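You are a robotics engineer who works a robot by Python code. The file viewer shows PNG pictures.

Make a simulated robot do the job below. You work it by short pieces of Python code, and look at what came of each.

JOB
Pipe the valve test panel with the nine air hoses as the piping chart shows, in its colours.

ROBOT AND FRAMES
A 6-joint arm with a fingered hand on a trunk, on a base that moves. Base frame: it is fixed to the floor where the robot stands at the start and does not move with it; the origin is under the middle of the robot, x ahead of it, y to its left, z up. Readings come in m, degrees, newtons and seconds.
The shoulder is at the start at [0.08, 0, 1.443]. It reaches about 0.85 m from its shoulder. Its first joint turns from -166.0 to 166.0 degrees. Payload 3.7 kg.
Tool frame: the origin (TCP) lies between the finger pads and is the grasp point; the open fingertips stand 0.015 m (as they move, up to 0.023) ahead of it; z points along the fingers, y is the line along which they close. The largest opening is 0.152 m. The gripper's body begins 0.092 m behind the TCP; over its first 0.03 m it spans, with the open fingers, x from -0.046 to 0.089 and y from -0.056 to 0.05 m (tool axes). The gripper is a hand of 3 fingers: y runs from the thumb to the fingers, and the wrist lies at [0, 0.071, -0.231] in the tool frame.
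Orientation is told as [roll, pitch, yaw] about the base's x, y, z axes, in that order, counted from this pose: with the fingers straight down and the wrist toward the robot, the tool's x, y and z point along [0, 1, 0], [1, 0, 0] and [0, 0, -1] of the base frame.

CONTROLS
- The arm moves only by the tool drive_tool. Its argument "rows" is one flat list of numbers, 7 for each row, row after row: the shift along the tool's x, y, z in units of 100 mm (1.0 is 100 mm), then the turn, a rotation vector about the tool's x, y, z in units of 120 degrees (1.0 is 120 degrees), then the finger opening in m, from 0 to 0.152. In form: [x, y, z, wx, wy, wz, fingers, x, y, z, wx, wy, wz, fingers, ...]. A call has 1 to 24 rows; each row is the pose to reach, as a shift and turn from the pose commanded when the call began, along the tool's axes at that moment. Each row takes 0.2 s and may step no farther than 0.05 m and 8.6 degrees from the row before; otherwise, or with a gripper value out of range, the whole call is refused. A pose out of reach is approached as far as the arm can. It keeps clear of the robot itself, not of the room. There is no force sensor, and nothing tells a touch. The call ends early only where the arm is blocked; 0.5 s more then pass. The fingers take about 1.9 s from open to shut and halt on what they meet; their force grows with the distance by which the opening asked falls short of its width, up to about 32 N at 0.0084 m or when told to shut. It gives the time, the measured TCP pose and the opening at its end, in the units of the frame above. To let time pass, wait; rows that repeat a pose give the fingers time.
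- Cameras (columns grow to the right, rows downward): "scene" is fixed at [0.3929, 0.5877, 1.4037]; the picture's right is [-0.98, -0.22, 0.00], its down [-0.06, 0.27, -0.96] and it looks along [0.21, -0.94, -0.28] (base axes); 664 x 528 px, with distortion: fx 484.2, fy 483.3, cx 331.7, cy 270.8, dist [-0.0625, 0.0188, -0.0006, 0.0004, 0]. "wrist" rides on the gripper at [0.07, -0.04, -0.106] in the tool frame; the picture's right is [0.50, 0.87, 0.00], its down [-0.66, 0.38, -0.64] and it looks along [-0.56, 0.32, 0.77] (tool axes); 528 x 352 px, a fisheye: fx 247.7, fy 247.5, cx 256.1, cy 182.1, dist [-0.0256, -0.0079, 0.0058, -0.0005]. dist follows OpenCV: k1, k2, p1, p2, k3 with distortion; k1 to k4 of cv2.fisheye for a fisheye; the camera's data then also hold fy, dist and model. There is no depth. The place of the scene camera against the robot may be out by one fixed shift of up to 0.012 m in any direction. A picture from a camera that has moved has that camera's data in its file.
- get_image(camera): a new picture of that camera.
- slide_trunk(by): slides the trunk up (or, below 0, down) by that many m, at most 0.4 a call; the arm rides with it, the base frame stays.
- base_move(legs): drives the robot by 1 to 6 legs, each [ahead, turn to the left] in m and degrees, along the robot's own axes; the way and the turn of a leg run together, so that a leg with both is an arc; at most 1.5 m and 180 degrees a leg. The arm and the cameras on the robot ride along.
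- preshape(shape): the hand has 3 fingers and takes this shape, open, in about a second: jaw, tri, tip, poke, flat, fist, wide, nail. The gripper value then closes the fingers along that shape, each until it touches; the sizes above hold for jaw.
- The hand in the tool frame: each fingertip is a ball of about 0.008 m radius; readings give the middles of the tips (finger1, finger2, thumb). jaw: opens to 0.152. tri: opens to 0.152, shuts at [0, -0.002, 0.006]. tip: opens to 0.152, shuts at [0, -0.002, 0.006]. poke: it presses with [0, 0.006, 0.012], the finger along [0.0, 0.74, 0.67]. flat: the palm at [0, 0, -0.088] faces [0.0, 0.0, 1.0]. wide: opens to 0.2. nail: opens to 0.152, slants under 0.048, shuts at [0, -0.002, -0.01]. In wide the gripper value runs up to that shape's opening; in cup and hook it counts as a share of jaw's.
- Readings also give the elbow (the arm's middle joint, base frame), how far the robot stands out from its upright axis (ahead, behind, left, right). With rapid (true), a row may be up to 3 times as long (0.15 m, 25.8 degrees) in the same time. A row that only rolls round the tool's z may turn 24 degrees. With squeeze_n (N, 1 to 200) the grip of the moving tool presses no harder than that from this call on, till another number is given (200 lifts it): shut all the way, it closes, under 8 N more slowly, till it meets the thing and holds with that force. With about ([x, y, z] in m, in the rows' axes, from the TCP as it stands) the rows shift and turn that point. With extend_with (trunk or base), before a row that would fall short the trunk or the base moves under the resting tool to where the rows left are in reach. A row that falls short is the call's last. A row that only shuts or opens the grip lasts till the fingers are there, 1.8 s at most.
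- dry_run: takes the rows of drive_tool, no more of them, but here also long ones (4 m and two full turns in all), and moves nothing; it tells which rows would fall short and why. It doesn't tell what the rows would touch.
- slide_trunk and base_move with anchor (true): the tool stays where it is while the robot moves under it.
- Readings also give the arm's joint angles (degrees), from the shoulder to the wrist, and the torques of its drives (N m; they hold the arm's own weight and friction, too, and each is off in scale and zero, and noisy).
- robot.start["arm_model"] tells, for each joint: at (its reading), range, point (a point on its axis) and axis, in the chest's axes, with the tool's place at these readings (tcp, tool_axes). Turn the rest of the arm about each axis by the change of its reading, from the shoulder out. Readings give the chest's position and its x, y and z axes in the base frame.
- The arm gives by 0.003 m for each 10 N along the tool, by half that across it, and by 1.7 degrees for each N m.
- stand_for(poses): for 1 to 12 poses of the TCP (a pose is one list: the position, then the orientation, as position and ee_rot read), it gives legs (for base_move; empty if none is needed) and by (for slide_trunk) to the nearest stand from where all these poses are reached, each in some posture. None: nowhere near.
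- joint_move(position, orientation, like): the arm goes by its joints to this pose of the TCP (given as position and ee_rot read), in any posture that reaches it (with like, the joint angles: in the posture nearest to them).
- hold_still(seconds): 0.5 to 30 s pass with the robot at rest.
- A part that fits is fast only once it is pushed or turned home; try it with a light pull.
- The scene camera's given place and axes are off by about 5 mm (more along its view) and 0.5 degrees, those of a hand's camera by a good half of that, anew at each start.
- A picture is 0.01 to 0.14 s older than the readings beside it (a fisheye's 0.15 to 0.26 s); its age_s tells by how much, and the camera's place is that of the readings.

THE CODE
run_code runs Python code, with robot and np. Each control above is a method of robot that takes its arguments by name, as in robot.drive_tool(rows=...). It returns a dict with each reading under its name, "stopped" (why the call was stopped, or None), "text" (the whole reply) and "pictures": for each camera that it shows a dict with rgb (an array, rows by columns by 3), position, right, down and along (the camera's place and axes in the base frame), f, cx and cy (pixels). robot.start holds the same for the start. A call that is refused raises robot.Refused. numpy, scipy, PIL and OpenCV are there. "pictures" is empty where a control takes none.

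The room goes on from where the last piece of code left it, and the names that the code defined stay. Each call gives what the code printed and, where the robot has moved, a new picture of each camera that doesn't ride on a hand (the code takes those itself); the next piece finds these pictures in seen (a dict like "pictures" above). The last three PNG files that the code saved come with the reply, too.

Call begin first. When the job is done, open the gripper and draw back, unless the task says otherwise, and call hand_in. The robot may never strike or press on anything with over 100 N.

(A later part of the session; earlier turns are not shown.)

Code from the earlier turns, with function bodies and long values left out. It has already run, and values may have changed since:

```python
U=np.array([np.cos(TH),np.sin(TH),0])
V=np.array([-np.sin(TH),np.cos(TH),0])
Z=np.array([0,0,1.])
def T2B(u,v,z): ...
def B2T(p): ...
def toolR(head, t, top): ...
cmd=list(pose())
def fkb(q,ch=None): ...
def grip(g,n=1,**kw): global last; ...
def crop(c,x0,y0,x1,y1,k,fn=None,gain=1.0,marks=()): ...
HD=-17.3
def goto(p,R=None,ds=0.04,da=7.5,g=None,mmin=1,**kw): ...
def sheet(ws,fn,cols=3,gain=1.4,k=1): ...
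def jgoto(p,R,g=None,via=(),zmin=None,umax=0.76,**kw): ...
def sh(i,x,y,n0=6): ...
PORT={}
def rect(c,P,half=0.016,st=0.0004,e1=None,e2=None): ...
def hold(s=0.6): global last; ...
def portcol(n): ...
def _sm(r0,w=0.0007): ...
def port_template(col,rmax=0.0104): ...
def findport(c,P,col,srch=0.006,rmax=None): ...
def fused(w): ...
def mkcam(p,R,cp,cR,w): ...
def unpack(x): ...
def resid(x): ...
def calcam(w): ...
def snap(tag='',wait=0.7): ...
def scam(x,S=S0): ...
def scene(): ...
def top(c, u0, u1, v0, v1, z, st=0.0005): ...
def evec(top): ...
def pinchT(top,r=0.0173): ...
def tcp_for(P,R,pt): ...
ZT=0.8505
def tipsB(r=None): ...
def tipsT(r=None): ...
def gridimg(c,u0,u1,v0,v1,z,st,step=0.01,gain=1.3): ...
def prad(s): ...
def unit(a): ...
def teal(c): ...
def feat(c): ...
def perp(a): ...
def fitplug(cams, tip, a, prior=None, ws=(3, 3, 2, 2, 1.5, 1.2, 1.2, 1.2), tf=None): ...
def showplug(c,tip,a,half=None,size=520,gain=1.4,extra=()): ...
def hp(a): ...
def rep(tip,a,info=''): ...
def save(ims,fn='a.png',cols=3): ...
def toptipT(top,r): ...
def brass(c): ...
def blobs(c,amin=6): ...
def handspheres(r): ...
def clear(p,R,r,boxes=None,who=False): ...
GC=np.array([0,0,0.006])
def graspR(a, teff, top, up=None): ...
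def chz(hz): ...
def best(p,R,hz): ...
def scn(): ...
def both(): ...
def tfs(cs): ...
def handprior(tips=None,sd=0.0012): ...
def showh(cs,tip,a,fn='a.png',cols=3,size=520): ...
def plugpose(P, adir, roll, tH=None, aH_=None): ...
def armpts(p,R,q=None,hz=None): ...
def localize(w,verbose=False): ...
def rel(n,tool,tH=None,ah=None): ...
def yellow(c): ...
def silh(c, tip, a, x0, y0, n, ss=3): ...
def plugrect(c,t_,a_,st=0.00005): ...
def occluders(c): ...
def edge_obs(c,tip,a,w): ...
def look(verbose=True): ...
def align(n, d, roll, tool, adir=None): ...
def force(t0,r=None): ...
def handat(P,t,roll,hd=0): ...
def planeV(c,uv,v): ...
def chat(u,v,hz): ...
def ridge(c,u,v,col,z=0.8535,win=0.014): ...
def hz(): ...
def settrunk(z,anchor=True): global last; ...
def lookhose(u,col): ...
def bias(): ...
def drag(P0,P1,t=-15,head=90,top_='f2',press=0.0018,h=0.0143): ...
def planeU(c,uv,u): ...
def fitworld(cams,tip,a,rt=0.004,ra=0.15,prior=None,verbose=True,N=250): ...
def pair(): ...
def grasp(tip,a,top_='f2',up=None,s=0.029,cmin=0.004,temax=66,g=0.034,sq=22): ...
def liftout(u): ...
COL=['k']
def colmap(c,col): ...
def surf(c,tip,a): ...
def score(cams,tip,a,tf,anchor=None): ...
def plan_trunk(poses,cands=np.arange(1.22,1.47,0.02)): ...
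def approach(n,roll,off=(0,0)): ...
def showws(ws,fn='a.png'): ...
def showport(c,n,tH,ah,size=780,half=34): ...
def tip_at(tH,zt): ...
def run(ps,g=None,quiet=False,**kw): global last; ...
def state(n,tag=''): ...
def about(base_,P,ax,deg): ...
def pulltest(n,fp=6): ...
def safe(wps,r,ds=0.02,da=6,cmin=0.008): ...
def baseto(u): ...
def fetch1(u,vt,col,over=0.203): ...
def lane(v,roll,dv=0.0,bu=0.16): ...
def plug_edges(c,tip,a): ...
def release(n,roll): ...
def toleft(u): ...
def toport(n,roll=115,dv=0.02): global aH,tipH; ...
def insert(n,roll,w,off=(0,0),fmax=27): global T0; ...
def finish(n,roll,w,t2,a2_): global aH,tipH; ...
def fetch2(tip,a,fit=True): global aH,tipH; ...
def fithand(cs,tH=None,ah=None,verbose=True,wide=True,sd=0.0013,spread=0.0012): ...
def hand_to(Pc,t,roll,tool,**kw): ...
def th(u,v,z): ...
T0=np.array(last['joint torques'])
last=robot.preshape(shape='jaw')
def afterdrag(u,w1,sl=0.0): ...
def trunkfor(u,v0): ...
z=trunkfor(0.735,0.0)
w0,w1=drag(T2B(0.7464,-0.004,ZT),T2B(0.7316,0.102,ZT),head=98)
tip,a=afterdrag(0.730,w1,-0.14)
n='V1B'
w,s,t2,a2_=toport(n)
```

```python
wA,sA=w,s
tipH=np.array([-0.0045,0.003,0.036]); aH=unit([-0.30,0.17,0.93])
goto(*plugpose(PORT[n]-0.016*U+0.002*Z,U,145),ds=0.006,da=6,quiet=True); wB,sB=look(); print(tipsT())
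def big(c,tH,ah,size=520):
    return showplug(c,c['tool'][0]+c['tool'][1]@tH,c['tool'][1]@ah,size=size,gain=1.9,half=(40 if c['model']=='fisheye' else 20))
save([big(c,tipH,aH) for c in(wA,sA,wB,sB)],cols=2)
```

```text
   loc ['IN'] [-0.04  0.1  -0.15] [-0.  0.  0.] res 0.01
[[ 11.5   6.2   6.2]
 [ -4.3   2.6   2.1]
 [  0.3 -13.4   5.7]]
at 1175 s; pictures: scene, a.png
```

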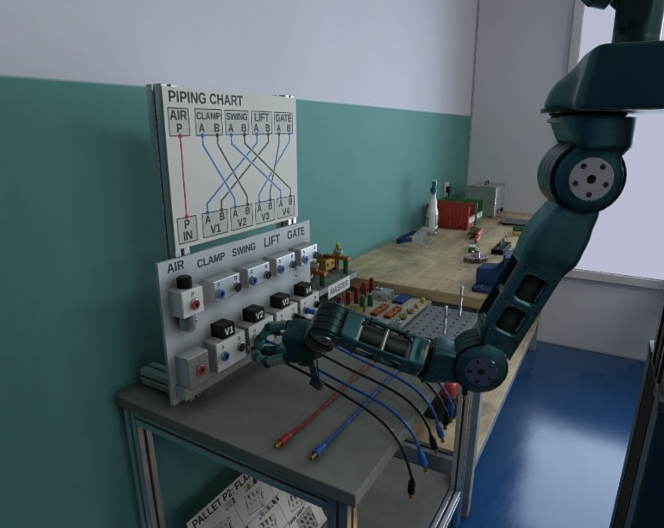

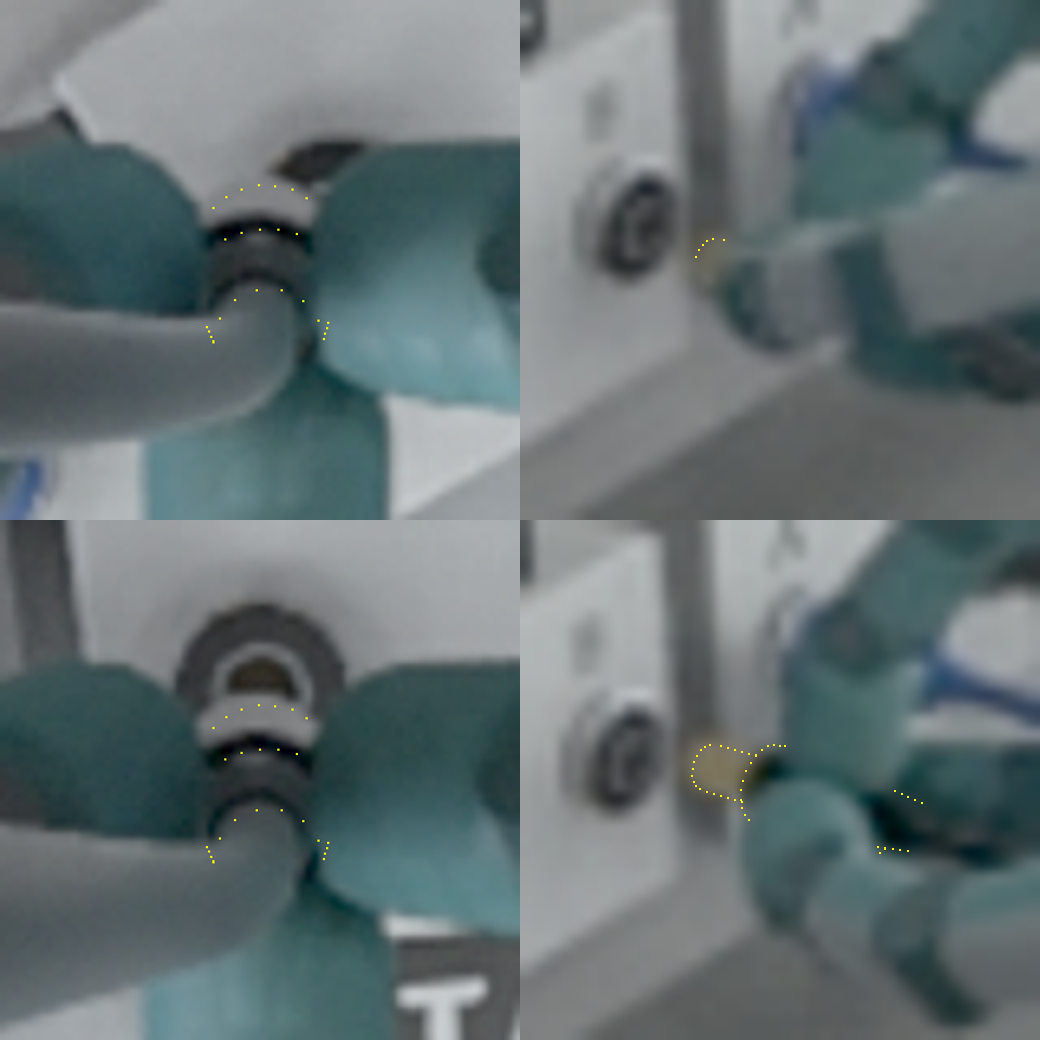

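```python
def fitloc(cs,tH,ah,sd=0.0015,rounds=((0.05,0.001,0.0007,400),(0.03,0.0006,0.0004,300))):
    tf=tfs(cs); c0=tH-0.029*ah; pr=handprior([c0],sd); rs=np.random.RandomState(3)
    def sc_(t,a): return score(cs,t,a,tf,tH)-1.0*(pr(t,a)**2).sum()
    pop=[(sc_(tH,ah),tH,ah)]; print('start',round(pop[0][0],1))
    for gen,(sa_,sl,sp,nn) in enumerate(rounds):
        el=pop[:1] if gen==0 else pop[:10]
        for k in range(nn):
            _,t,a=el[k%len(el)]; aa=unit(a+sa_*rs.randn(3)); piv=0.029*rs.rand()*1.2
            tt=t-piv*a+(piv+sl*rs.randn())*aa+sp*rs.randn(3); pop.append((sc_(tt,aa),tt,aa))
        pop.sort(key=lambda x:-x[0])
    out=pop[:3]
    for sc,t,a in pop[:6]:
        t,a,info=fitplug(cs,t,a,prior=pr,tf=tf,ws=(1.2,1.2,1.2)); out.append((sc_(t,a),t,a))
    out.sort(key=lambda x:-x[0])
    for o in out[:4]: print('   fit',round(o[0],1),(o[1]*1000).round(1),o[2].round(3))
    t3=[o for o in out[:3] if o[0]>out[0][0]-3]
    return np.mean([o[1] for o in t3],0),unit(np.mean([o[2] for o in t3],0))
t2,a2_=fitloc([wB,sB,wA],tipH+0.0005*np.array([0.87,-0.5,0]),aH)
save([big(c,t2,a2_) for c in(wA,sA,wB,sB)],cols=2)
```

```text
start 64.7
   fit 92.0 [-4.1  5.9 34. ] [-0.323  0.272  0.906]
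   fit 90.8 [-4.2  6.2 33.7] [-0.326  0.278  0.903]
   fit 90.8 [-4.2  6.2 33.7] [-0.326  0.279  0.903]
   fit 90.4 [-5.1  5.7 34.2] [-0.342  0.265  0.902]
at 1175 s; pictures: a.png
```

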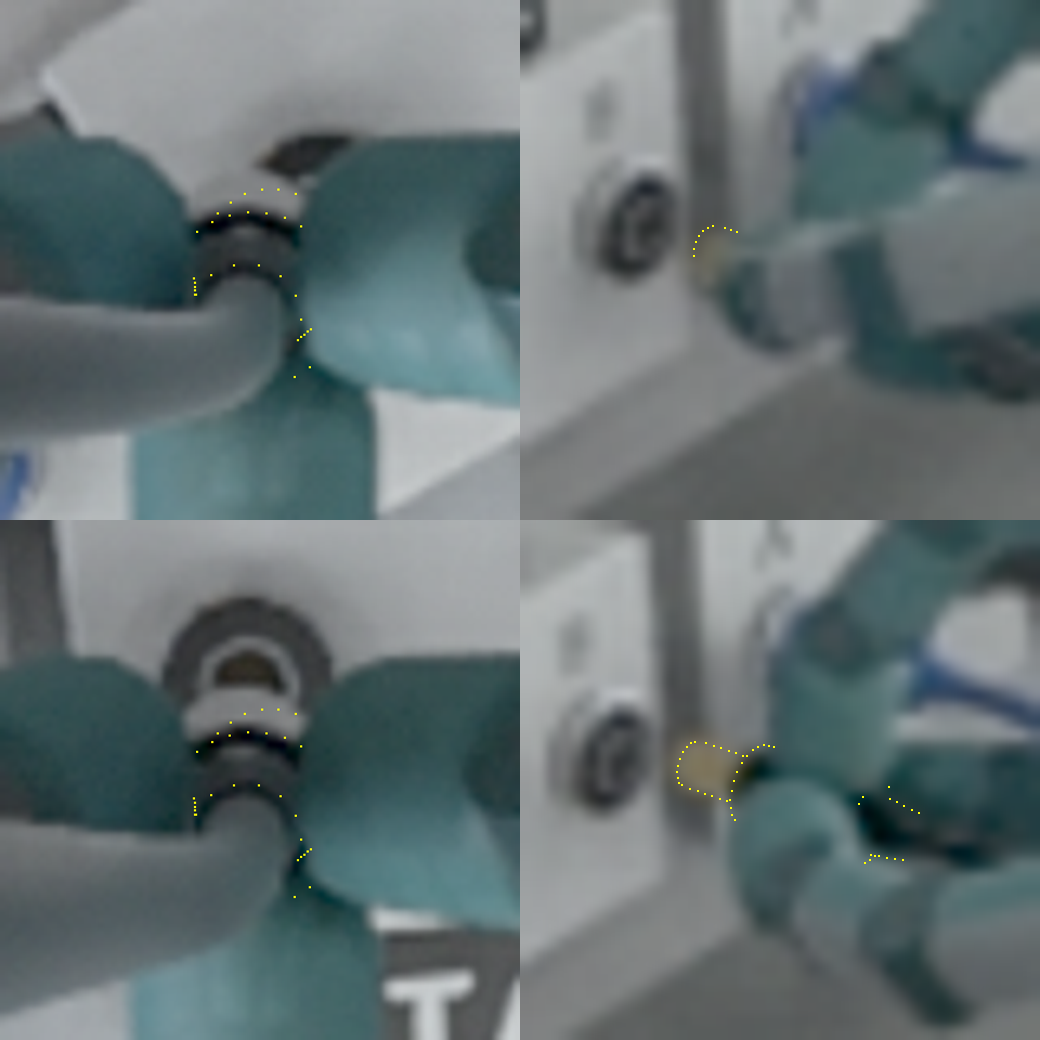

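```python
tipH=np.array([-0.0040,0.0027,0.036]); aH=unit([-0.32,0.185,0.93])
def insert_part(n,roll,w,off=(0,0),depth=6.0,fmax=7.5):
    global T0
    o=off[0]*V+off[1]*Z
    p,R=align(n,-0.004,roll,w['tool']); goto(p+o,R,ds=0.004,quiet=True); w,s=look(False); r=rel(n,w['tool'])[0]; print('at -4',rel(n,w['tool']))
    T0=np.array(last['joint torques']); ws=[w]; im=[showport(c,n,tipH,aH,400) for c in(w,s)]
    corr=-(r[1]/1000-off[0])*V-(r[2]/1000-off[1])*Z; goto(cmd[0]+0.7*corr+(-0.002-r[0]/1000)*U,quiet=True)
    log=[]
    for k in range(10):
        goto(cmd[0]+0.002*U,quiet=True); w=snap(wait=0.5); f=force(T0); w,_=localize(w); r=rel(n,w['tool'])[0]; ws.append(w); log.append((float(round(r[0],1)),int(round(f[0]))))
        if f[0]>fmax or np.hypot(f[1],f[2])>6 or r[0]>depth: break
    s=scene(); s['tool']=w['tool']; s['tips']=w['tips']
    print(log,'last',r,f.round(1),last['grip_width'],tipsT().round(1).tolist())
    save(im+[showport(c,n,tipH,aH,400) for c in(w,s)],cols=4)
    return ws,log
print(clear(*plugpose(PORT[n]+0.008*U,U,140),0.013))
ws,log=insert_part(n,140,wB)
```

```text
0.010484091522801933
at -4 (array([-3.41, -0.16, -0.7 ]), (0.1, -0.3))
[(-0.6, 2), (0.9, 1), (1.9, 3), (2.8, 5), (5.8, 5), (6.4, 7)] last [6.38 0.32 0.6 ] [ 6.9 -0.2 -0.6] 0.0097 [[11.5, 6.2, 6.2], [-3.5, 1.9, 1.4], [0.3, -13.4, 5.7]]
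at 1187 s; pictures: scene, a.png
```

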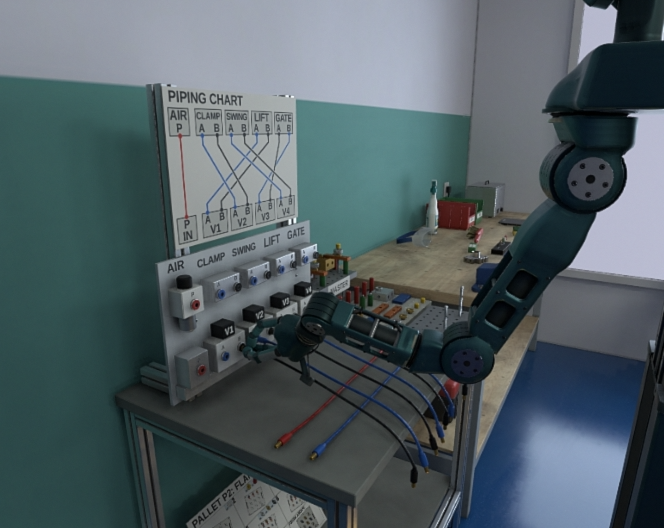

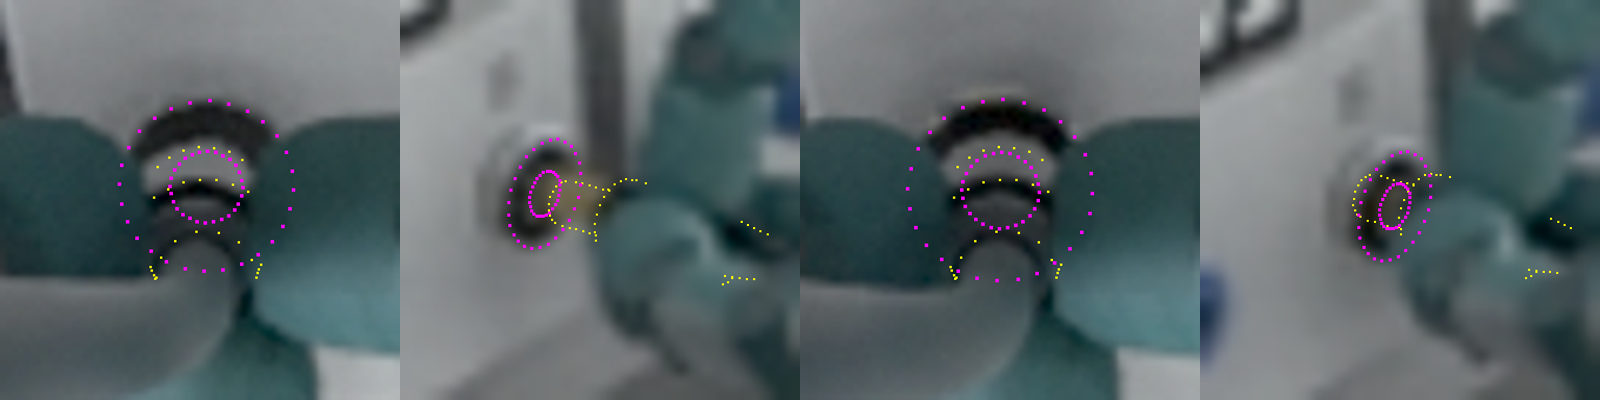

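```python
goto(cmd[0]+0.002*U,quiet=True); w,r,f=state(n)
def regrip(n,f0,roll=120,t=80,depth=0.0075):
    global T0,tipH,aH
    P=PORT[n]
    goto(cmd[0]-0.0006*f0*U,ds=0.002,quiet=True)
    grip(0.016); grip(0.024); grip(0.036,squeeze_n=200); w,s=look(False)
    for k in range(2):
        p,R=hand_to(P-(0.0277-depth)*U,t,roll,w['tool']); goto(p,R,ds=0.004,da=4,quiet=True); w,s=look(False)
    T0=np.array(last['joint torques'])
    tip,a=fitworld([w,s],P+depth*U,U,rt=0.002,ra=0.05,verbose=False); print('plug',B2T(tip-P)*1000,hp(a))
    im=[showplug(c,tip,a,size=520,gain=1.8) for c in(w,s)]
    d=(tip-P)@U
    if not 0.003<d<0.0145: save(im); raise RuntimeError('plug?')
    grip(0.0,squeeze_n=25); w2,s2=look(False); print(last['grip_width'],tipsT().round(1).tolist(),force(T0))
    save(im+[showplug(w2,tip,a,size=520,gain=1.8)],'b.png')
    p,R=w2['tool']; tipH=R.T@(P+d*U-p); aH=R.T@U
def pushhome(n,fmax=22):
    grip(0.0,squeeze_n=32); ws=[]; log=[]
    for k in range(14):
        goto(cmd[0]+0.002*U,quiet=True); w=snap(wait=0.5); f=force(T0); w,_=localize(w); r=rel(n,w['tool'])[0]; ws.append(w); log.append((float(round(r[0],1)),int(round(f[0]))))
        if f[0]>fmax or np.hypot(f[1],f[2])>9 or (r[0]>13.5 and f[0]>19): break
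    print(log,r,f.round(1)); showws(ws); return log
regrip(n,f[0]); log=pushhome(n)
```

```text
[6.79 0.33 0.56] (0.1, -0.3) F [ 9.8  0.  -1.8] 0.0098
plug [ 7.2954  1.9842 -2.6003] (2.2, -4.1)
0.01 [[10.6, 5.9, 5.6], [-10.4, 6.3, 5.9], [-0.6, -11.5, 4.4]] [-4.075   0.6324 -0.7887]
[(7.6, 1), (7.5, 3), (8.1, 7), (9.0, 10), (9.3, 10), (13.4, 9), (13.8, 12), (14.3, 16), (14.0, 16), (14.4, 21)] [14.38 -0.45 -0.18] [20.8  1.4 -3. ]
at 1218 s; pictures: scene, b.png, a.png
```

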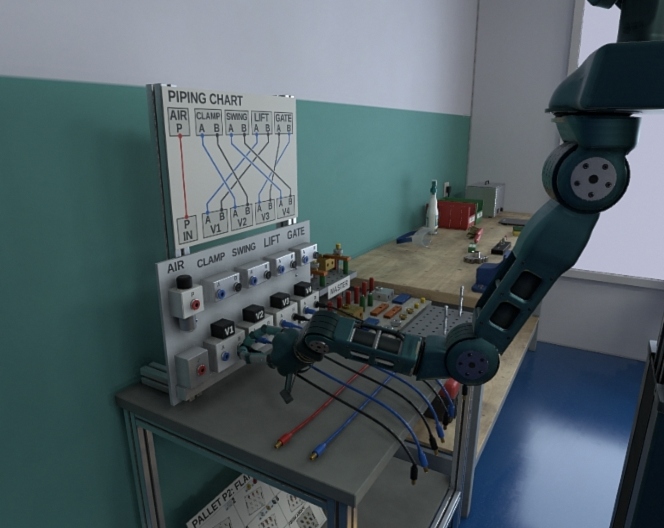

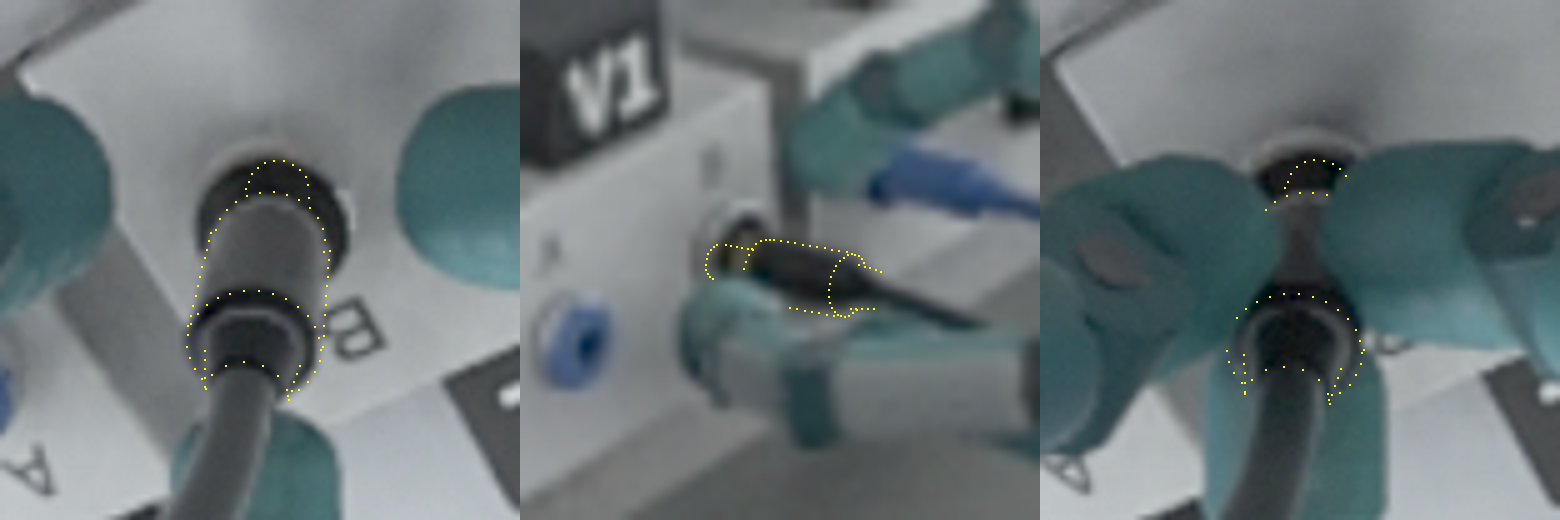

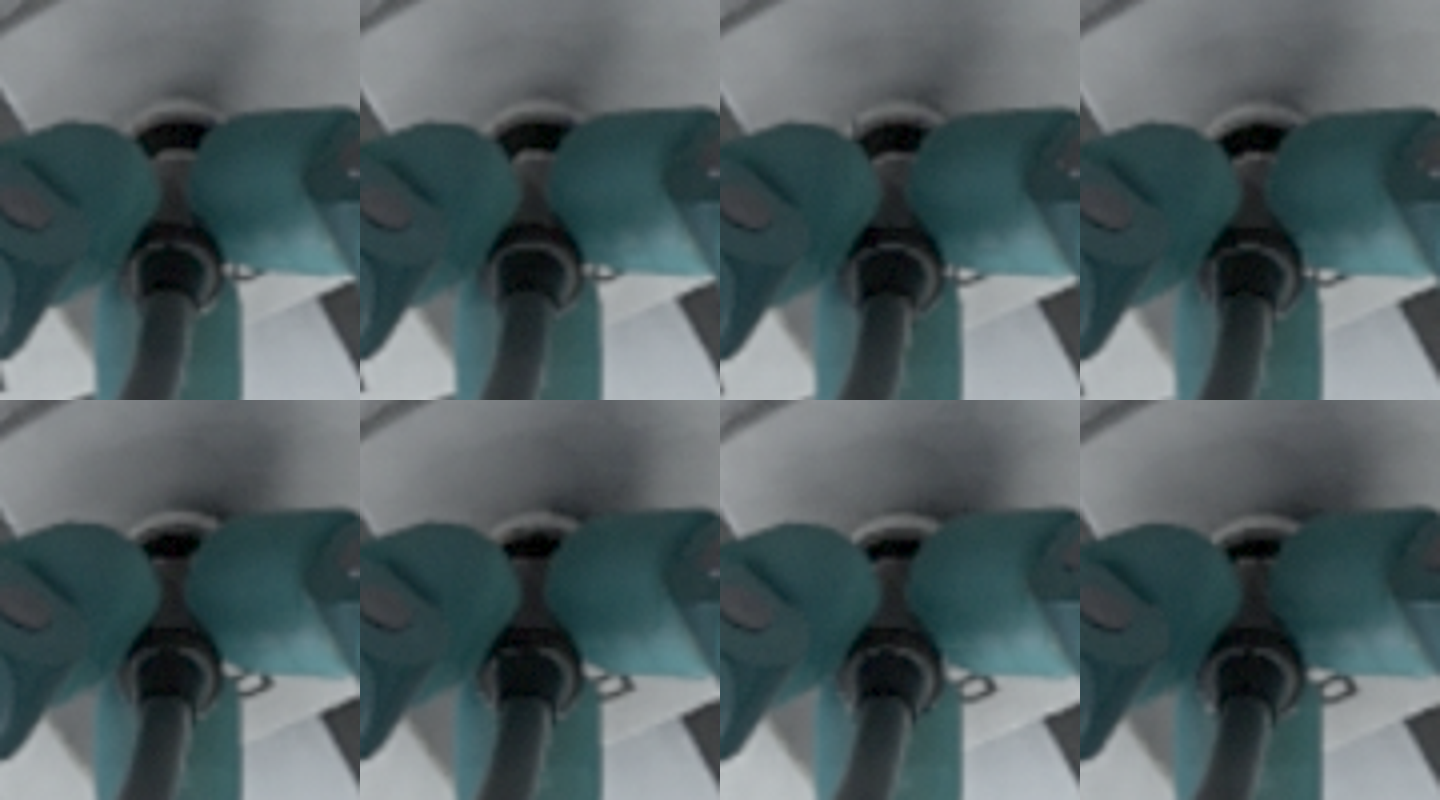

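```python
if pulltest(n): 
    release(n,120); toleft(0.62); w=lookhose(0.585,'b'); s=scene()
    print([ridge(w,0.655,v,'r') for v in(0.02,0,-0.02)])
    gridimg(w,0.50,0.75,-0.15,0.14,ZT+0.005,0.0005,0.02,1.6).save('b.png')
```

```text
rest [13.31 -0.76 -0.26] (0.0, -0.1) F [ 5.9  1.1 -1.7] 0.0113
   pull [13.33 -0.4   0.11] (-0.1, -0.0) F [-1.   2.3 -0. ] 0.011
   pull [13.25 -0.4   0.16] (0.0, -0.1) F [-2.2  1.2 -0.6] 0.0109
   pull [12.88 -0.33  0.31] (-0.1, 0.0) F [-6.7  1.8 -0.1] 0.011
HOLDS
hose [[0.5844, 62.9938], [0.5844, 63.3155], [0.5844, 70.3803]]
[(np.float64(0.656625), 54.7439024390244), (np.float64(0.655375), 54.23806818181819), (np.float64(0.654375), 61.77840909090909)]
at 1239 s; pictures: scene, c.png, b.png
```

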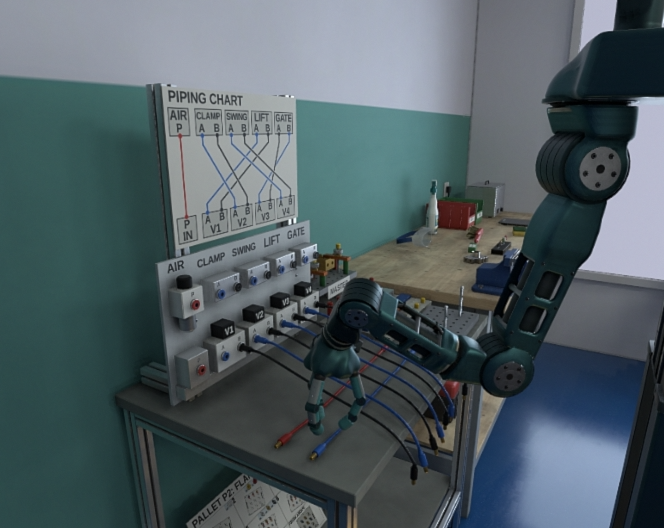

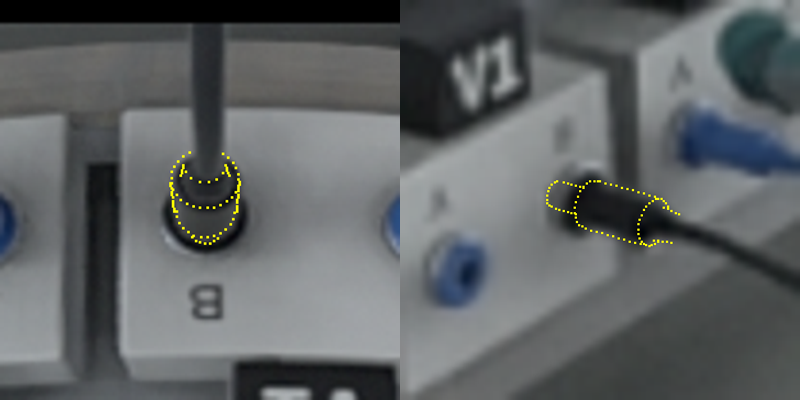

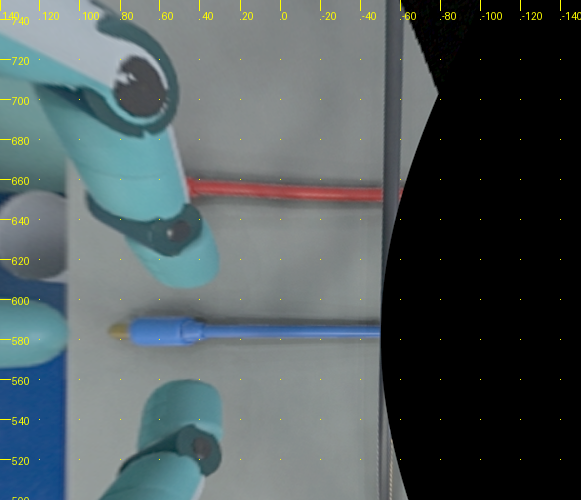

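```python
z=trunkfor(0.585,0.005); goto(T2B(0.62,0.03,0.93),toolR(HD+90,0,'f2'),quiet=True); settrunk(z)
w0,w1=drag(T2B(0.6558,0.006,ZT),T2B(0.6558,0.041,ZT))
w2,w3=drag(T2B(0.5844,0.006,ZT),T2B(0.5844,0.036,ZT))
goto(cmd[0]+0.02*Z+0.01*V,ds=0.01,quiet=True); w,s=pair()
print([ridge(w,0.585,v,'b') for v in(0.02,0.01,0)])
gridimg(s,0.50,0.75,-0.15,0.16,ZT+0.007,0.0005,0.02,1.6).save('b.png')
gridimg(w,0.50,0.75,-0.15,0.16,ZT+0.007,0.0005,0.02,1.6).save('a.png')
```

```text
trunk 1.3800000000000001 17.58580781970285
press [0.6542 0.0053 0.8654] [-0.1  0.2  0.5]
end [0.6551 0.0411 0.8638] [-0.1  0.3  0.4]
press [0.5826 0.0045 0.8628] [-0.1 -1.2 -2.1]
end [0.5838 0.0349 0.8631] [-0.2  1.4 -2. ]
[(np.float64(0.583625), 67.21147450110865), (np.float64(0.5838749999999999), 68.65085227272725), (np.float64(0.5838749999999999), 70.66107954545457)]
at 1267 s; pictures: scene, b.png, a.png
```

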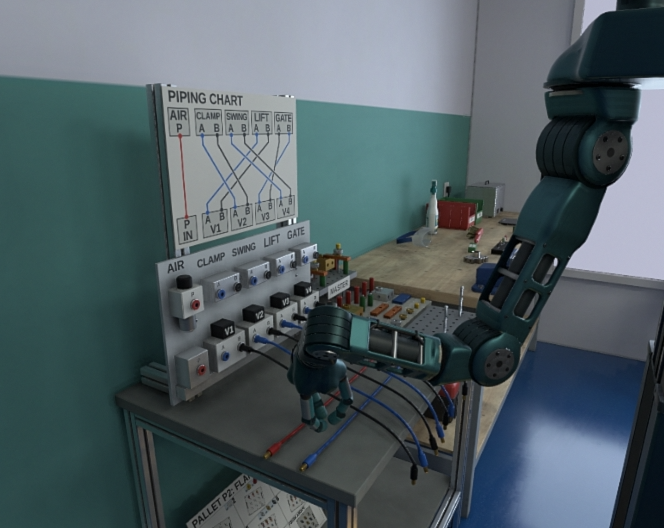

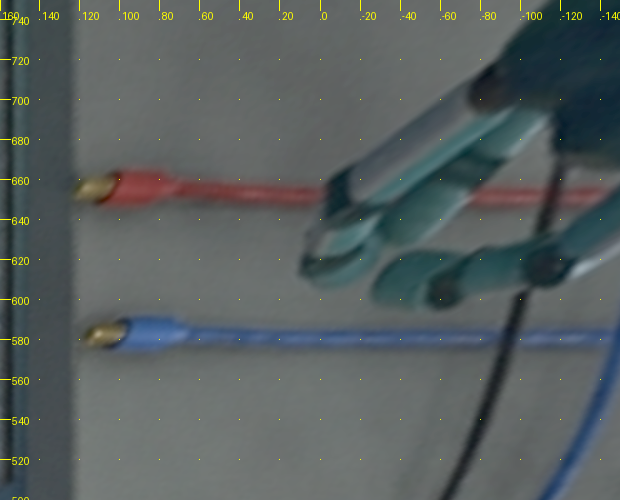

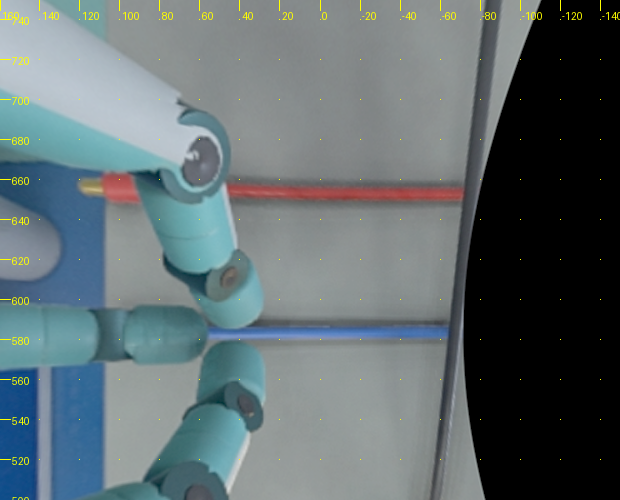

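```python
COL[0]='b'; w0,w1=drag(T2B(0.5840,0.008,ZT),T2B(0.5840,0.101,ZT))
tip,a=afterdrag(0.584,w1)
for te in(48,52,56,60):
    R=graspR(a,te,'f2'); p=tcp_for(tip-0.029*a,R,GC); print(te,clear(p,R,0.025,who=True),best(p,R,hz()))
```

```text
press [0.5845 0.0108 0.8655] [-0.4 -0.4 -0.6]
end [0.5844 0.1032 0.8652] [-0.9  0.9  1.6]
   fit 125.0 [0.583  0.1693 0.779 ] (91.2, -59.3) {'n': [71, 78], 'rms': 0.48040761877226285}
   fit 124.6 [0.5828 0.1695 0.7784] (91.9, -59.2) {'n': [71, 75], 'rms': 0.43176908102654465}
   fit 117.7 [0.5828 0.1696 0.7769] (91.9, -60.0) {'n': [70, 70], 'rms': 0.45668467776534427}
48 (np.float64(0.01078601647910218), 0, 13) [-53, 36, 42, -47, -83, -92]
52 (np.float64(0.0077813211763406685), 0, 13) [-52, 31, 51, -44, -83, -95]
56 (np.float64(0.004889576035711687), 0, 13) [-51, 28, 57, -42, -82, -96]
60 (np.float64(0.002124869348863228), 0, 13) [-49, 25, 63, -39, -81, -97]
at 1283 s; pictures: scene, a.png
```

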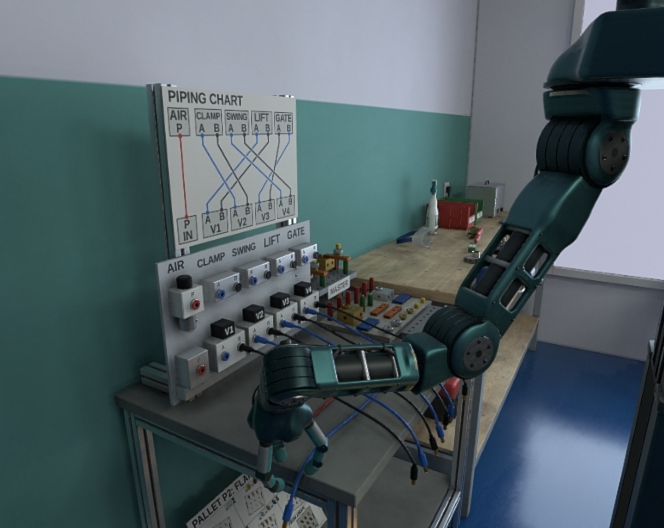

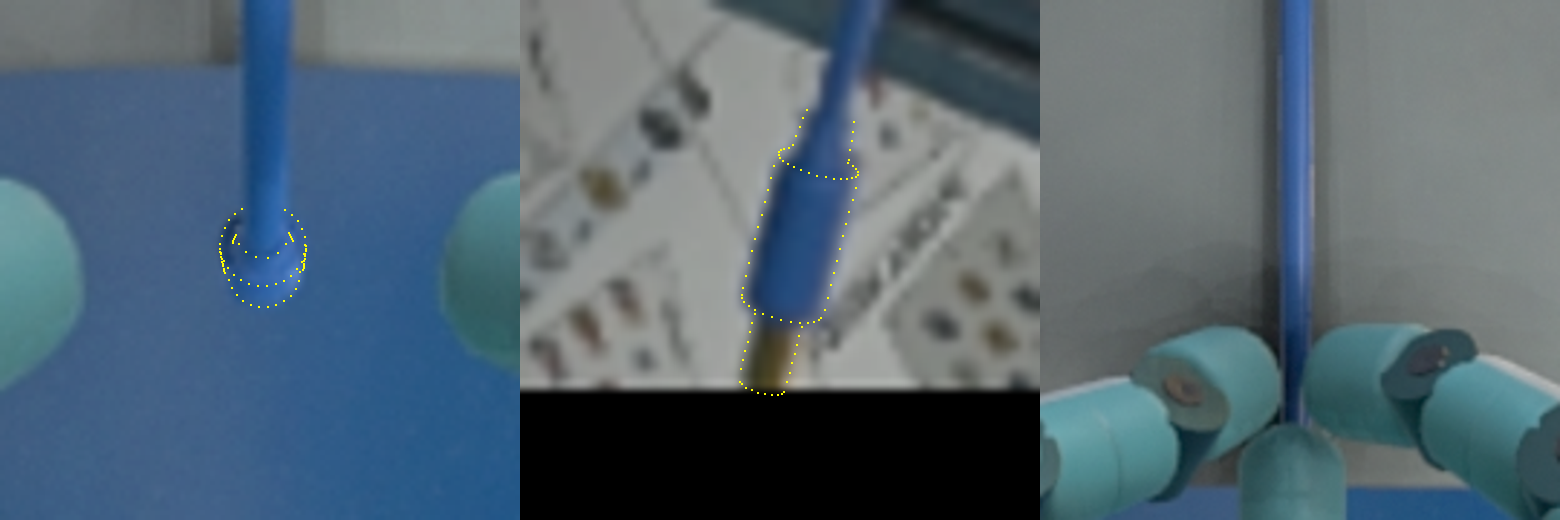

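```python
fetch2(tip,a); print(tipsT())
```

```text
teff 57 clear 0.0042 [-51, 27, 59, -41, -82, -96]
at [-0.3 -0.3 -1.2] F [-0.1  0.2 -0.1]
g 0.0118 [[8.8, 5.1, 4.5], [-12.3, 6.3, 4.7], [0.5, -11.1, 3.5]]
   fit 178.6 [-5.9  2.7 33.3] [-0.11   0.044  0.993] {'n': [29, 62, 55], 'rms': 0.5083818512745011}
   fit 177.8 [-5.8  2.8 33.4] [-0.104  0.051  0.993] {'n': [30, 62, 54], 'rms': 0.48320319272112106}
g 0.0115
[[  8.8   5.1   4.5]
 [-12.3   6.3   4.7]
 [  0.9 -11.7   4.8]]
at 1310 s; pictures: scene, b.png
```

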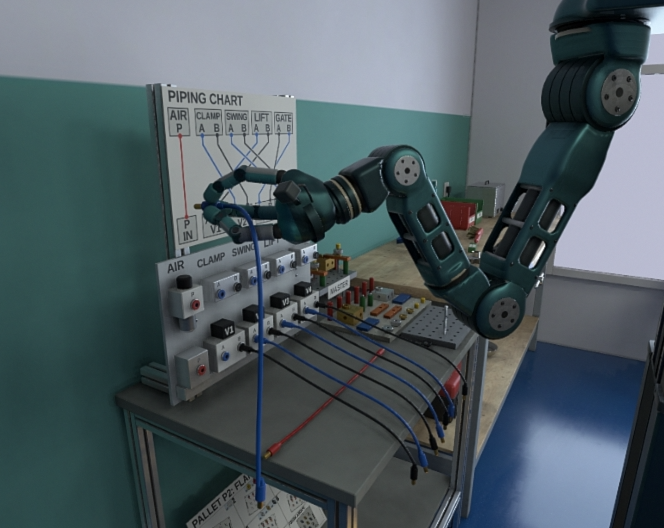

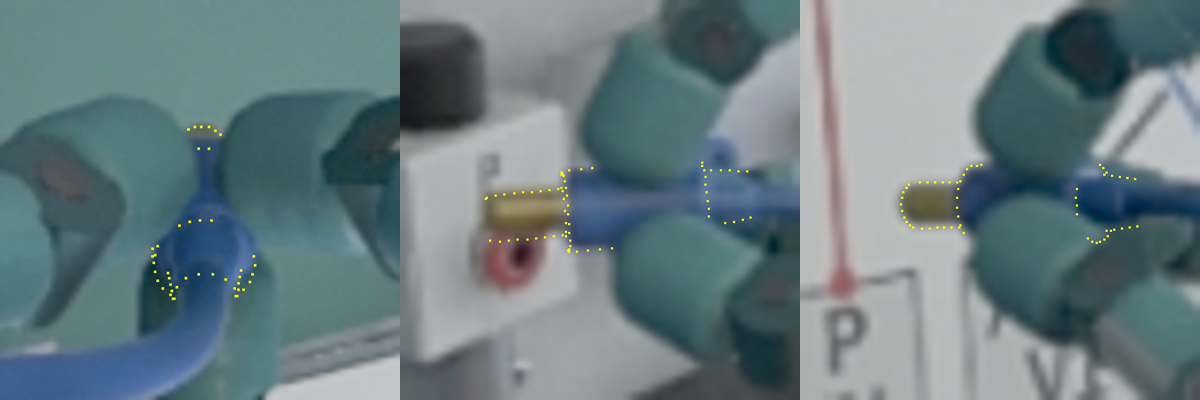

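```python
n='V1A'; baseto(0.16); w,s,t2,a2_=toport(n); print(tipsT())
```

```text
base T [ 0.1624 -0.1467  0.    ] -17.0 None
t 1314.5 stop None T [0.6618 0.2004 1.3085] rpy [90.0, -40.0, -87.0] g 0.0115 q [-44.9, 18.6, 0.0, 130.8, 6.9, -83.9, 53.3]
base T [-0.059  -0.1503  0.    ] -16.6 None
t 1320.0 stop None T [0.5088 0.0061 1.3031] rpy [94.4, -35.2, -103.8] g 0.0115 q [-15.4, 10.6, 0.0, 135.9, 22.8, -77.9, 46.3]
base T [ 0.1615 -0.1473  0.    ] -16.4 None
t 1327.8 stop None T [0.7297 0.0072 1.0574] rpy [-77.9, -65.1, 66.0] g 0.0114 q [-32.1, 2.4, 0.0, 100.2, -37.6, -69.8, 18.7]
   fit 111.5 [-2.9  3.9 32.4] [-0.064  0.109  0.992] {'n': [38, 67], 'rms': 0.4321956244424095}
   fit 111.1 [-3.   1.6 33.3] [-0.06   0.044  0.997] {'n': [41, 63], 'rms': 0.4713219965761992}
(array([-18.38,   0.75,   0.73]), (2.6, -1.2))
   fit 106.5 [-2.9  1.1 33.8] [-0.048  0.016  0.999] {'n': [41, 50], 'rms': 0.49010811778942076}
   fit 105.4 [-3.   1.1 34. ] [-0.039  0.006  0.999] {'n': [40, 49], 'rms': 0.4752446560462842}
(array([-11.82,  -0.23,  -2.1 ]), (-0.3, -3.1)) moved 1.6 clear 0.0118
[[  8.6   5.5   5.1]
 [-12.3   6.3   4.7]
 [  0.9 -11.7   4.8]]
at 1344 s; pictures: scene, a.png
```

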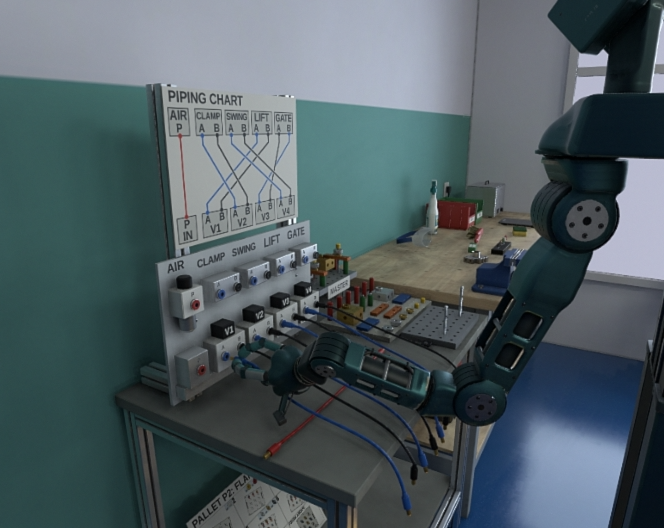

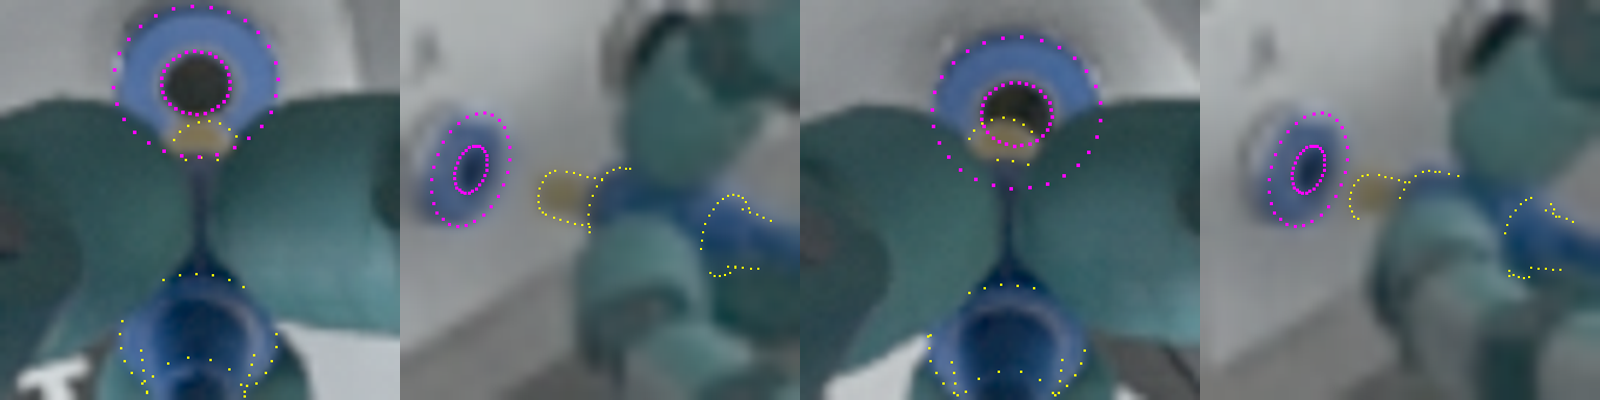

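```python
tipH=0.5*(tipH+t2); aH=unit(aH+a2_)
if finish(n,115,w,t2,a2_): release(n,115)
```

```text
at -4 (array([-4.23, -0.03,  0.28]), (-0.2, -0.0))
[(-0.3, 0), (1.6, 2), (2.4, 3), (4.5, 3), (6.8, 4), (7.2, 5), (7.9, 10), (9.8, 12), (9.9, 14), (13.8, 10), (14.0, 13), (14.2, 16), (14.0, 20), (14.3, 25)] last [14.28  1.1  -0.12] [25.4 -0.9 -0. ] 0.013
   rest [12.95  0.93 -0.2 ] (-0.2, -0.1) F [ 4.3 -1.6  1.2] 0.0124
   pull [12.83  1.03 -0.01] (-0.2, -0.1) F [-0.3 -0.3  2.6] 0.0125
   pull [12.57  0.8   0.18] (-0.2, -0.1) F [-2.1 -1.2  2.4] 0.0125
   pull [12.61 -0.11  0.14] (-0.2, -0.1) F [-3.4 -1.2  2.2] 0.0124
   pull [12.33 -0.08  0.23] (-0.2, 0.0) F [-9.2 -1.3  1.8] 0.0123
HOLDS
at 1385 s; pictures: scene, c.png
```

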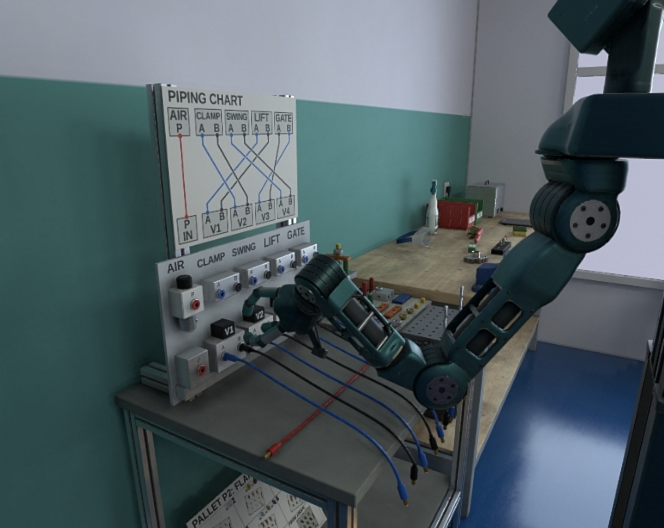

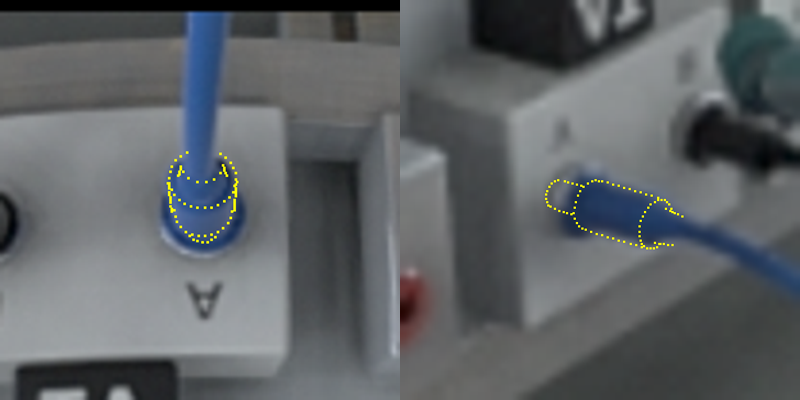

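```python
settrunk(1.36)
safe([handat(T2B(0.73,0.0,1.05),58,150,30),handat(T2B(0.69,0.07,1.0),20,150,80)],0.028)
R=toolR(HD+90,0,'f2'); goto(tcp_for(T2B(0.655,0.095,0.91),R,toptipT('f2',0.012)),R,quiet=True); w,s=pair()
print([ridge(w,0.655,v,'r') for v in(0.06,0.05,0.04,0.03)])
gridimg(s,0.50,0.75,-0.15,0.16,ZT+0.007,0.0005,0.02,1.6).save('b.png')
gridimg(w,0.50,0.75,-0.10,0.16,ZT+0.05,0.0005,0.02,1.6).save('a.png')
```

```text
[(np.float64(0.655875), 55.584257206208434), (np.float64(0.655625), 58.736931818181816), (np.float64(0.655375), 61.85994318181819), (np.float64(0.655375), 59.05298295454547)]
at 1393 s; pictures: scene, b.png, a.png
```

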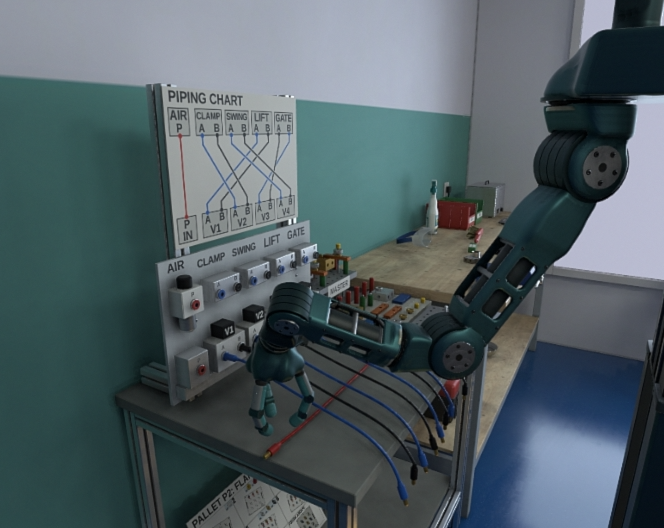

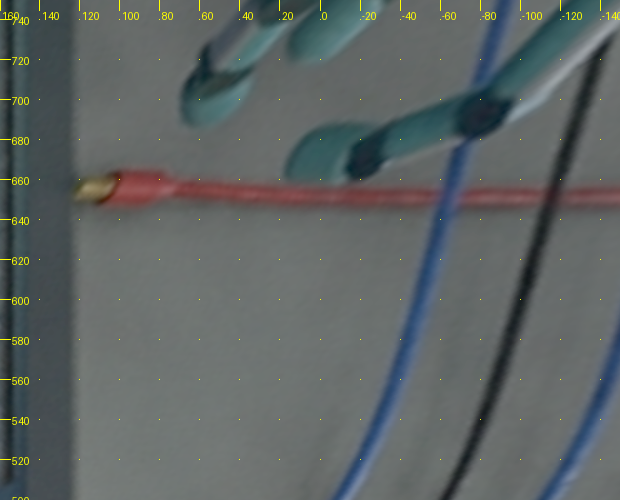

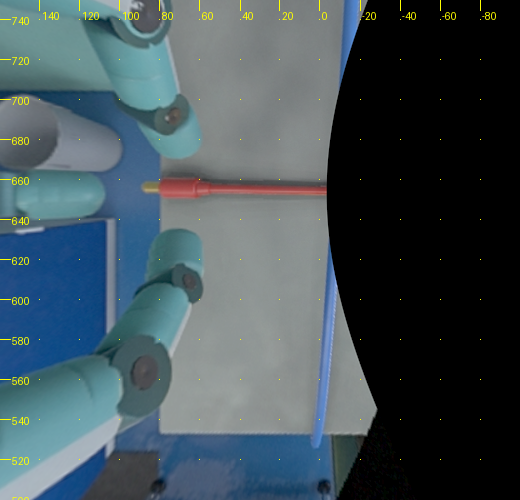

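```python
COL[0]='r'; z=trunkfor(0.655,0.05); settrunk(z)
w0,w1=drag(T2B(0.6555,0.048,ZT),T2B(0.6555,0.088,ZT))
w=snap(); uu=np.mean([ridge(w,0.655,v,'r')[0] for v in(0.06,0.05,0.04)]); print(uu)
w0,w1=drag(T2B(uu,0.054,ZT),T2B(uu,0.101,ZT))
tip,a=afterdrag(uu,w1)
for te in(48,52,56,60):
    R=graspR(a,te,'f2'); p=tcp_for(tip-0.029*a,R,GC); print(te,clear(p,R,0.025,who=True),best(p,R,hz()))
```

```text
trunk 1.3 16.939464485186804
press [0.6564 0.0487 0.8627] [-0.2 -0.1 -1.7]
end [0.6548 0.0899 0.8638] [-0.4  1.4 -1.4]
0.6551250000000001
press [0.654  0.0535 0.8642] [-0.9 -1.2 -2.7]
end [0.6539 0.0988 0.8632] [-0.4  1.6 -2.4]
   fit 169.6 [0.655  0.1682 0.7706] (91.3, -64.6) {'n': [79, 88], 'rms': 0.46940852700770475}
   fit 167.5 [0.6552 0.1683 0.7706] (90.7, -64.5) {'n': [79, 90], 'rms': 0.4778862373244092}
   fit 165.9 [0.6555 0.1682 0.7706] (90.0, -64.6) {'n': [78, 89], 'rms': 0.4916552221717659}
48 (np.float64(0.015540987697898323), 0, 9) None
52 (np.float64(0.012941727135208799), 0, 13) [-47, 45, 37, -48, -83, -101]
56 (np.float64(0.009903609107814761), 0, 13) [-46, 41, 47, -45, -84, -104]
60 (np.float64(0.006973723522582628), 0, 13) [-45, 38, 54, -42, -84, -106]
at 1422 s; pictures: scene, a.png
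```

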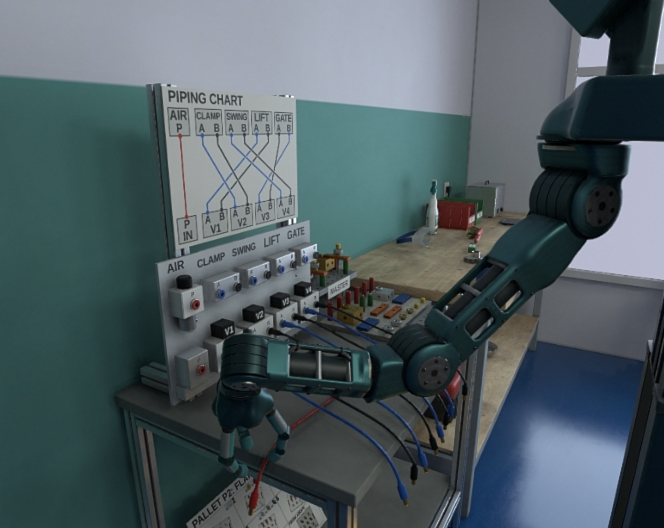

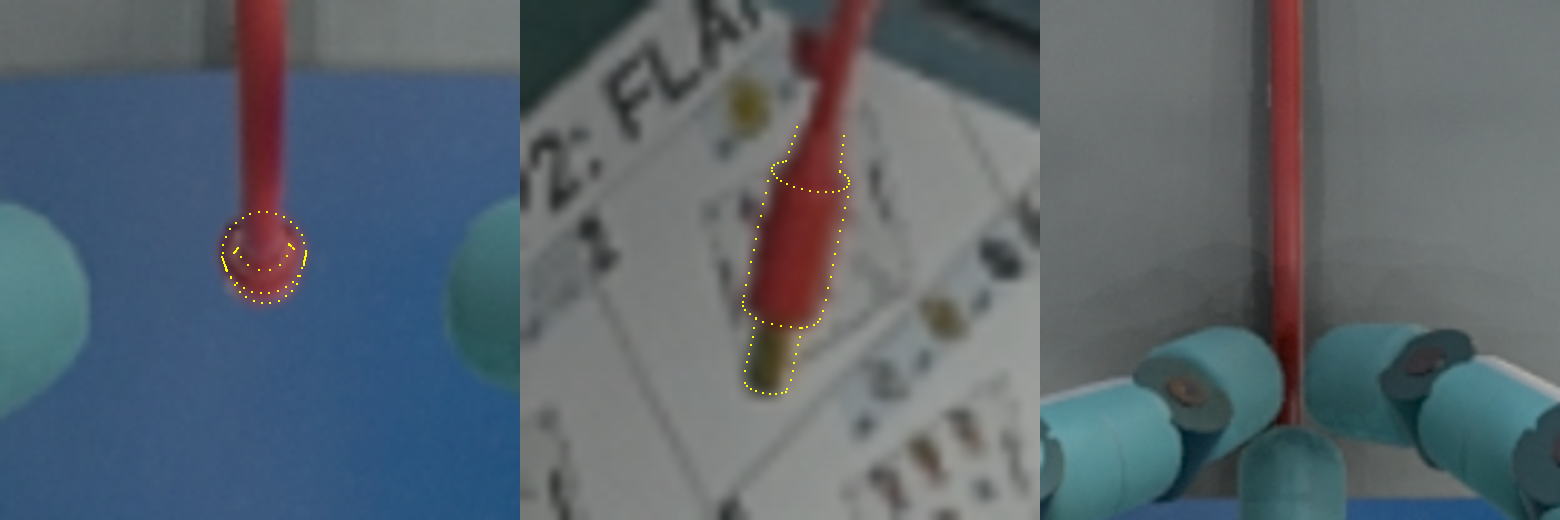

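```python
fetch2(tip,a); print(tipsT())
```

```text
teff 64 clear 0.0042 [-44, 35, 60, -39, -83, -107]
at [-1.6 -0.2  0.8] F [ 0.3  0.1 -0.8]
g 0.0106 [[9.9, 6.6, 4.4], [-12.6, 7.0, 5.2], [0.5, -10.3, 5.2]]
   fit 175.3 [-4.2  4.1 33.6] [-0.103  0.062  0.993] {'n': [38, 63, 56], 'rms': 0.5494556410839992}
   fit 173.8 [-4.2  4.1 33.6] [-0.102  0.061  0.993] {'n': [39, 64, 57], 'rms': 0.5573888420581948}
g 0.0108
[[  9.9   6.6   4.4]
 [-12.1   6.7   4.4]
 [  0.5 -10.3   5.2]]
at 1450 s; pictures: scene, b.png
```

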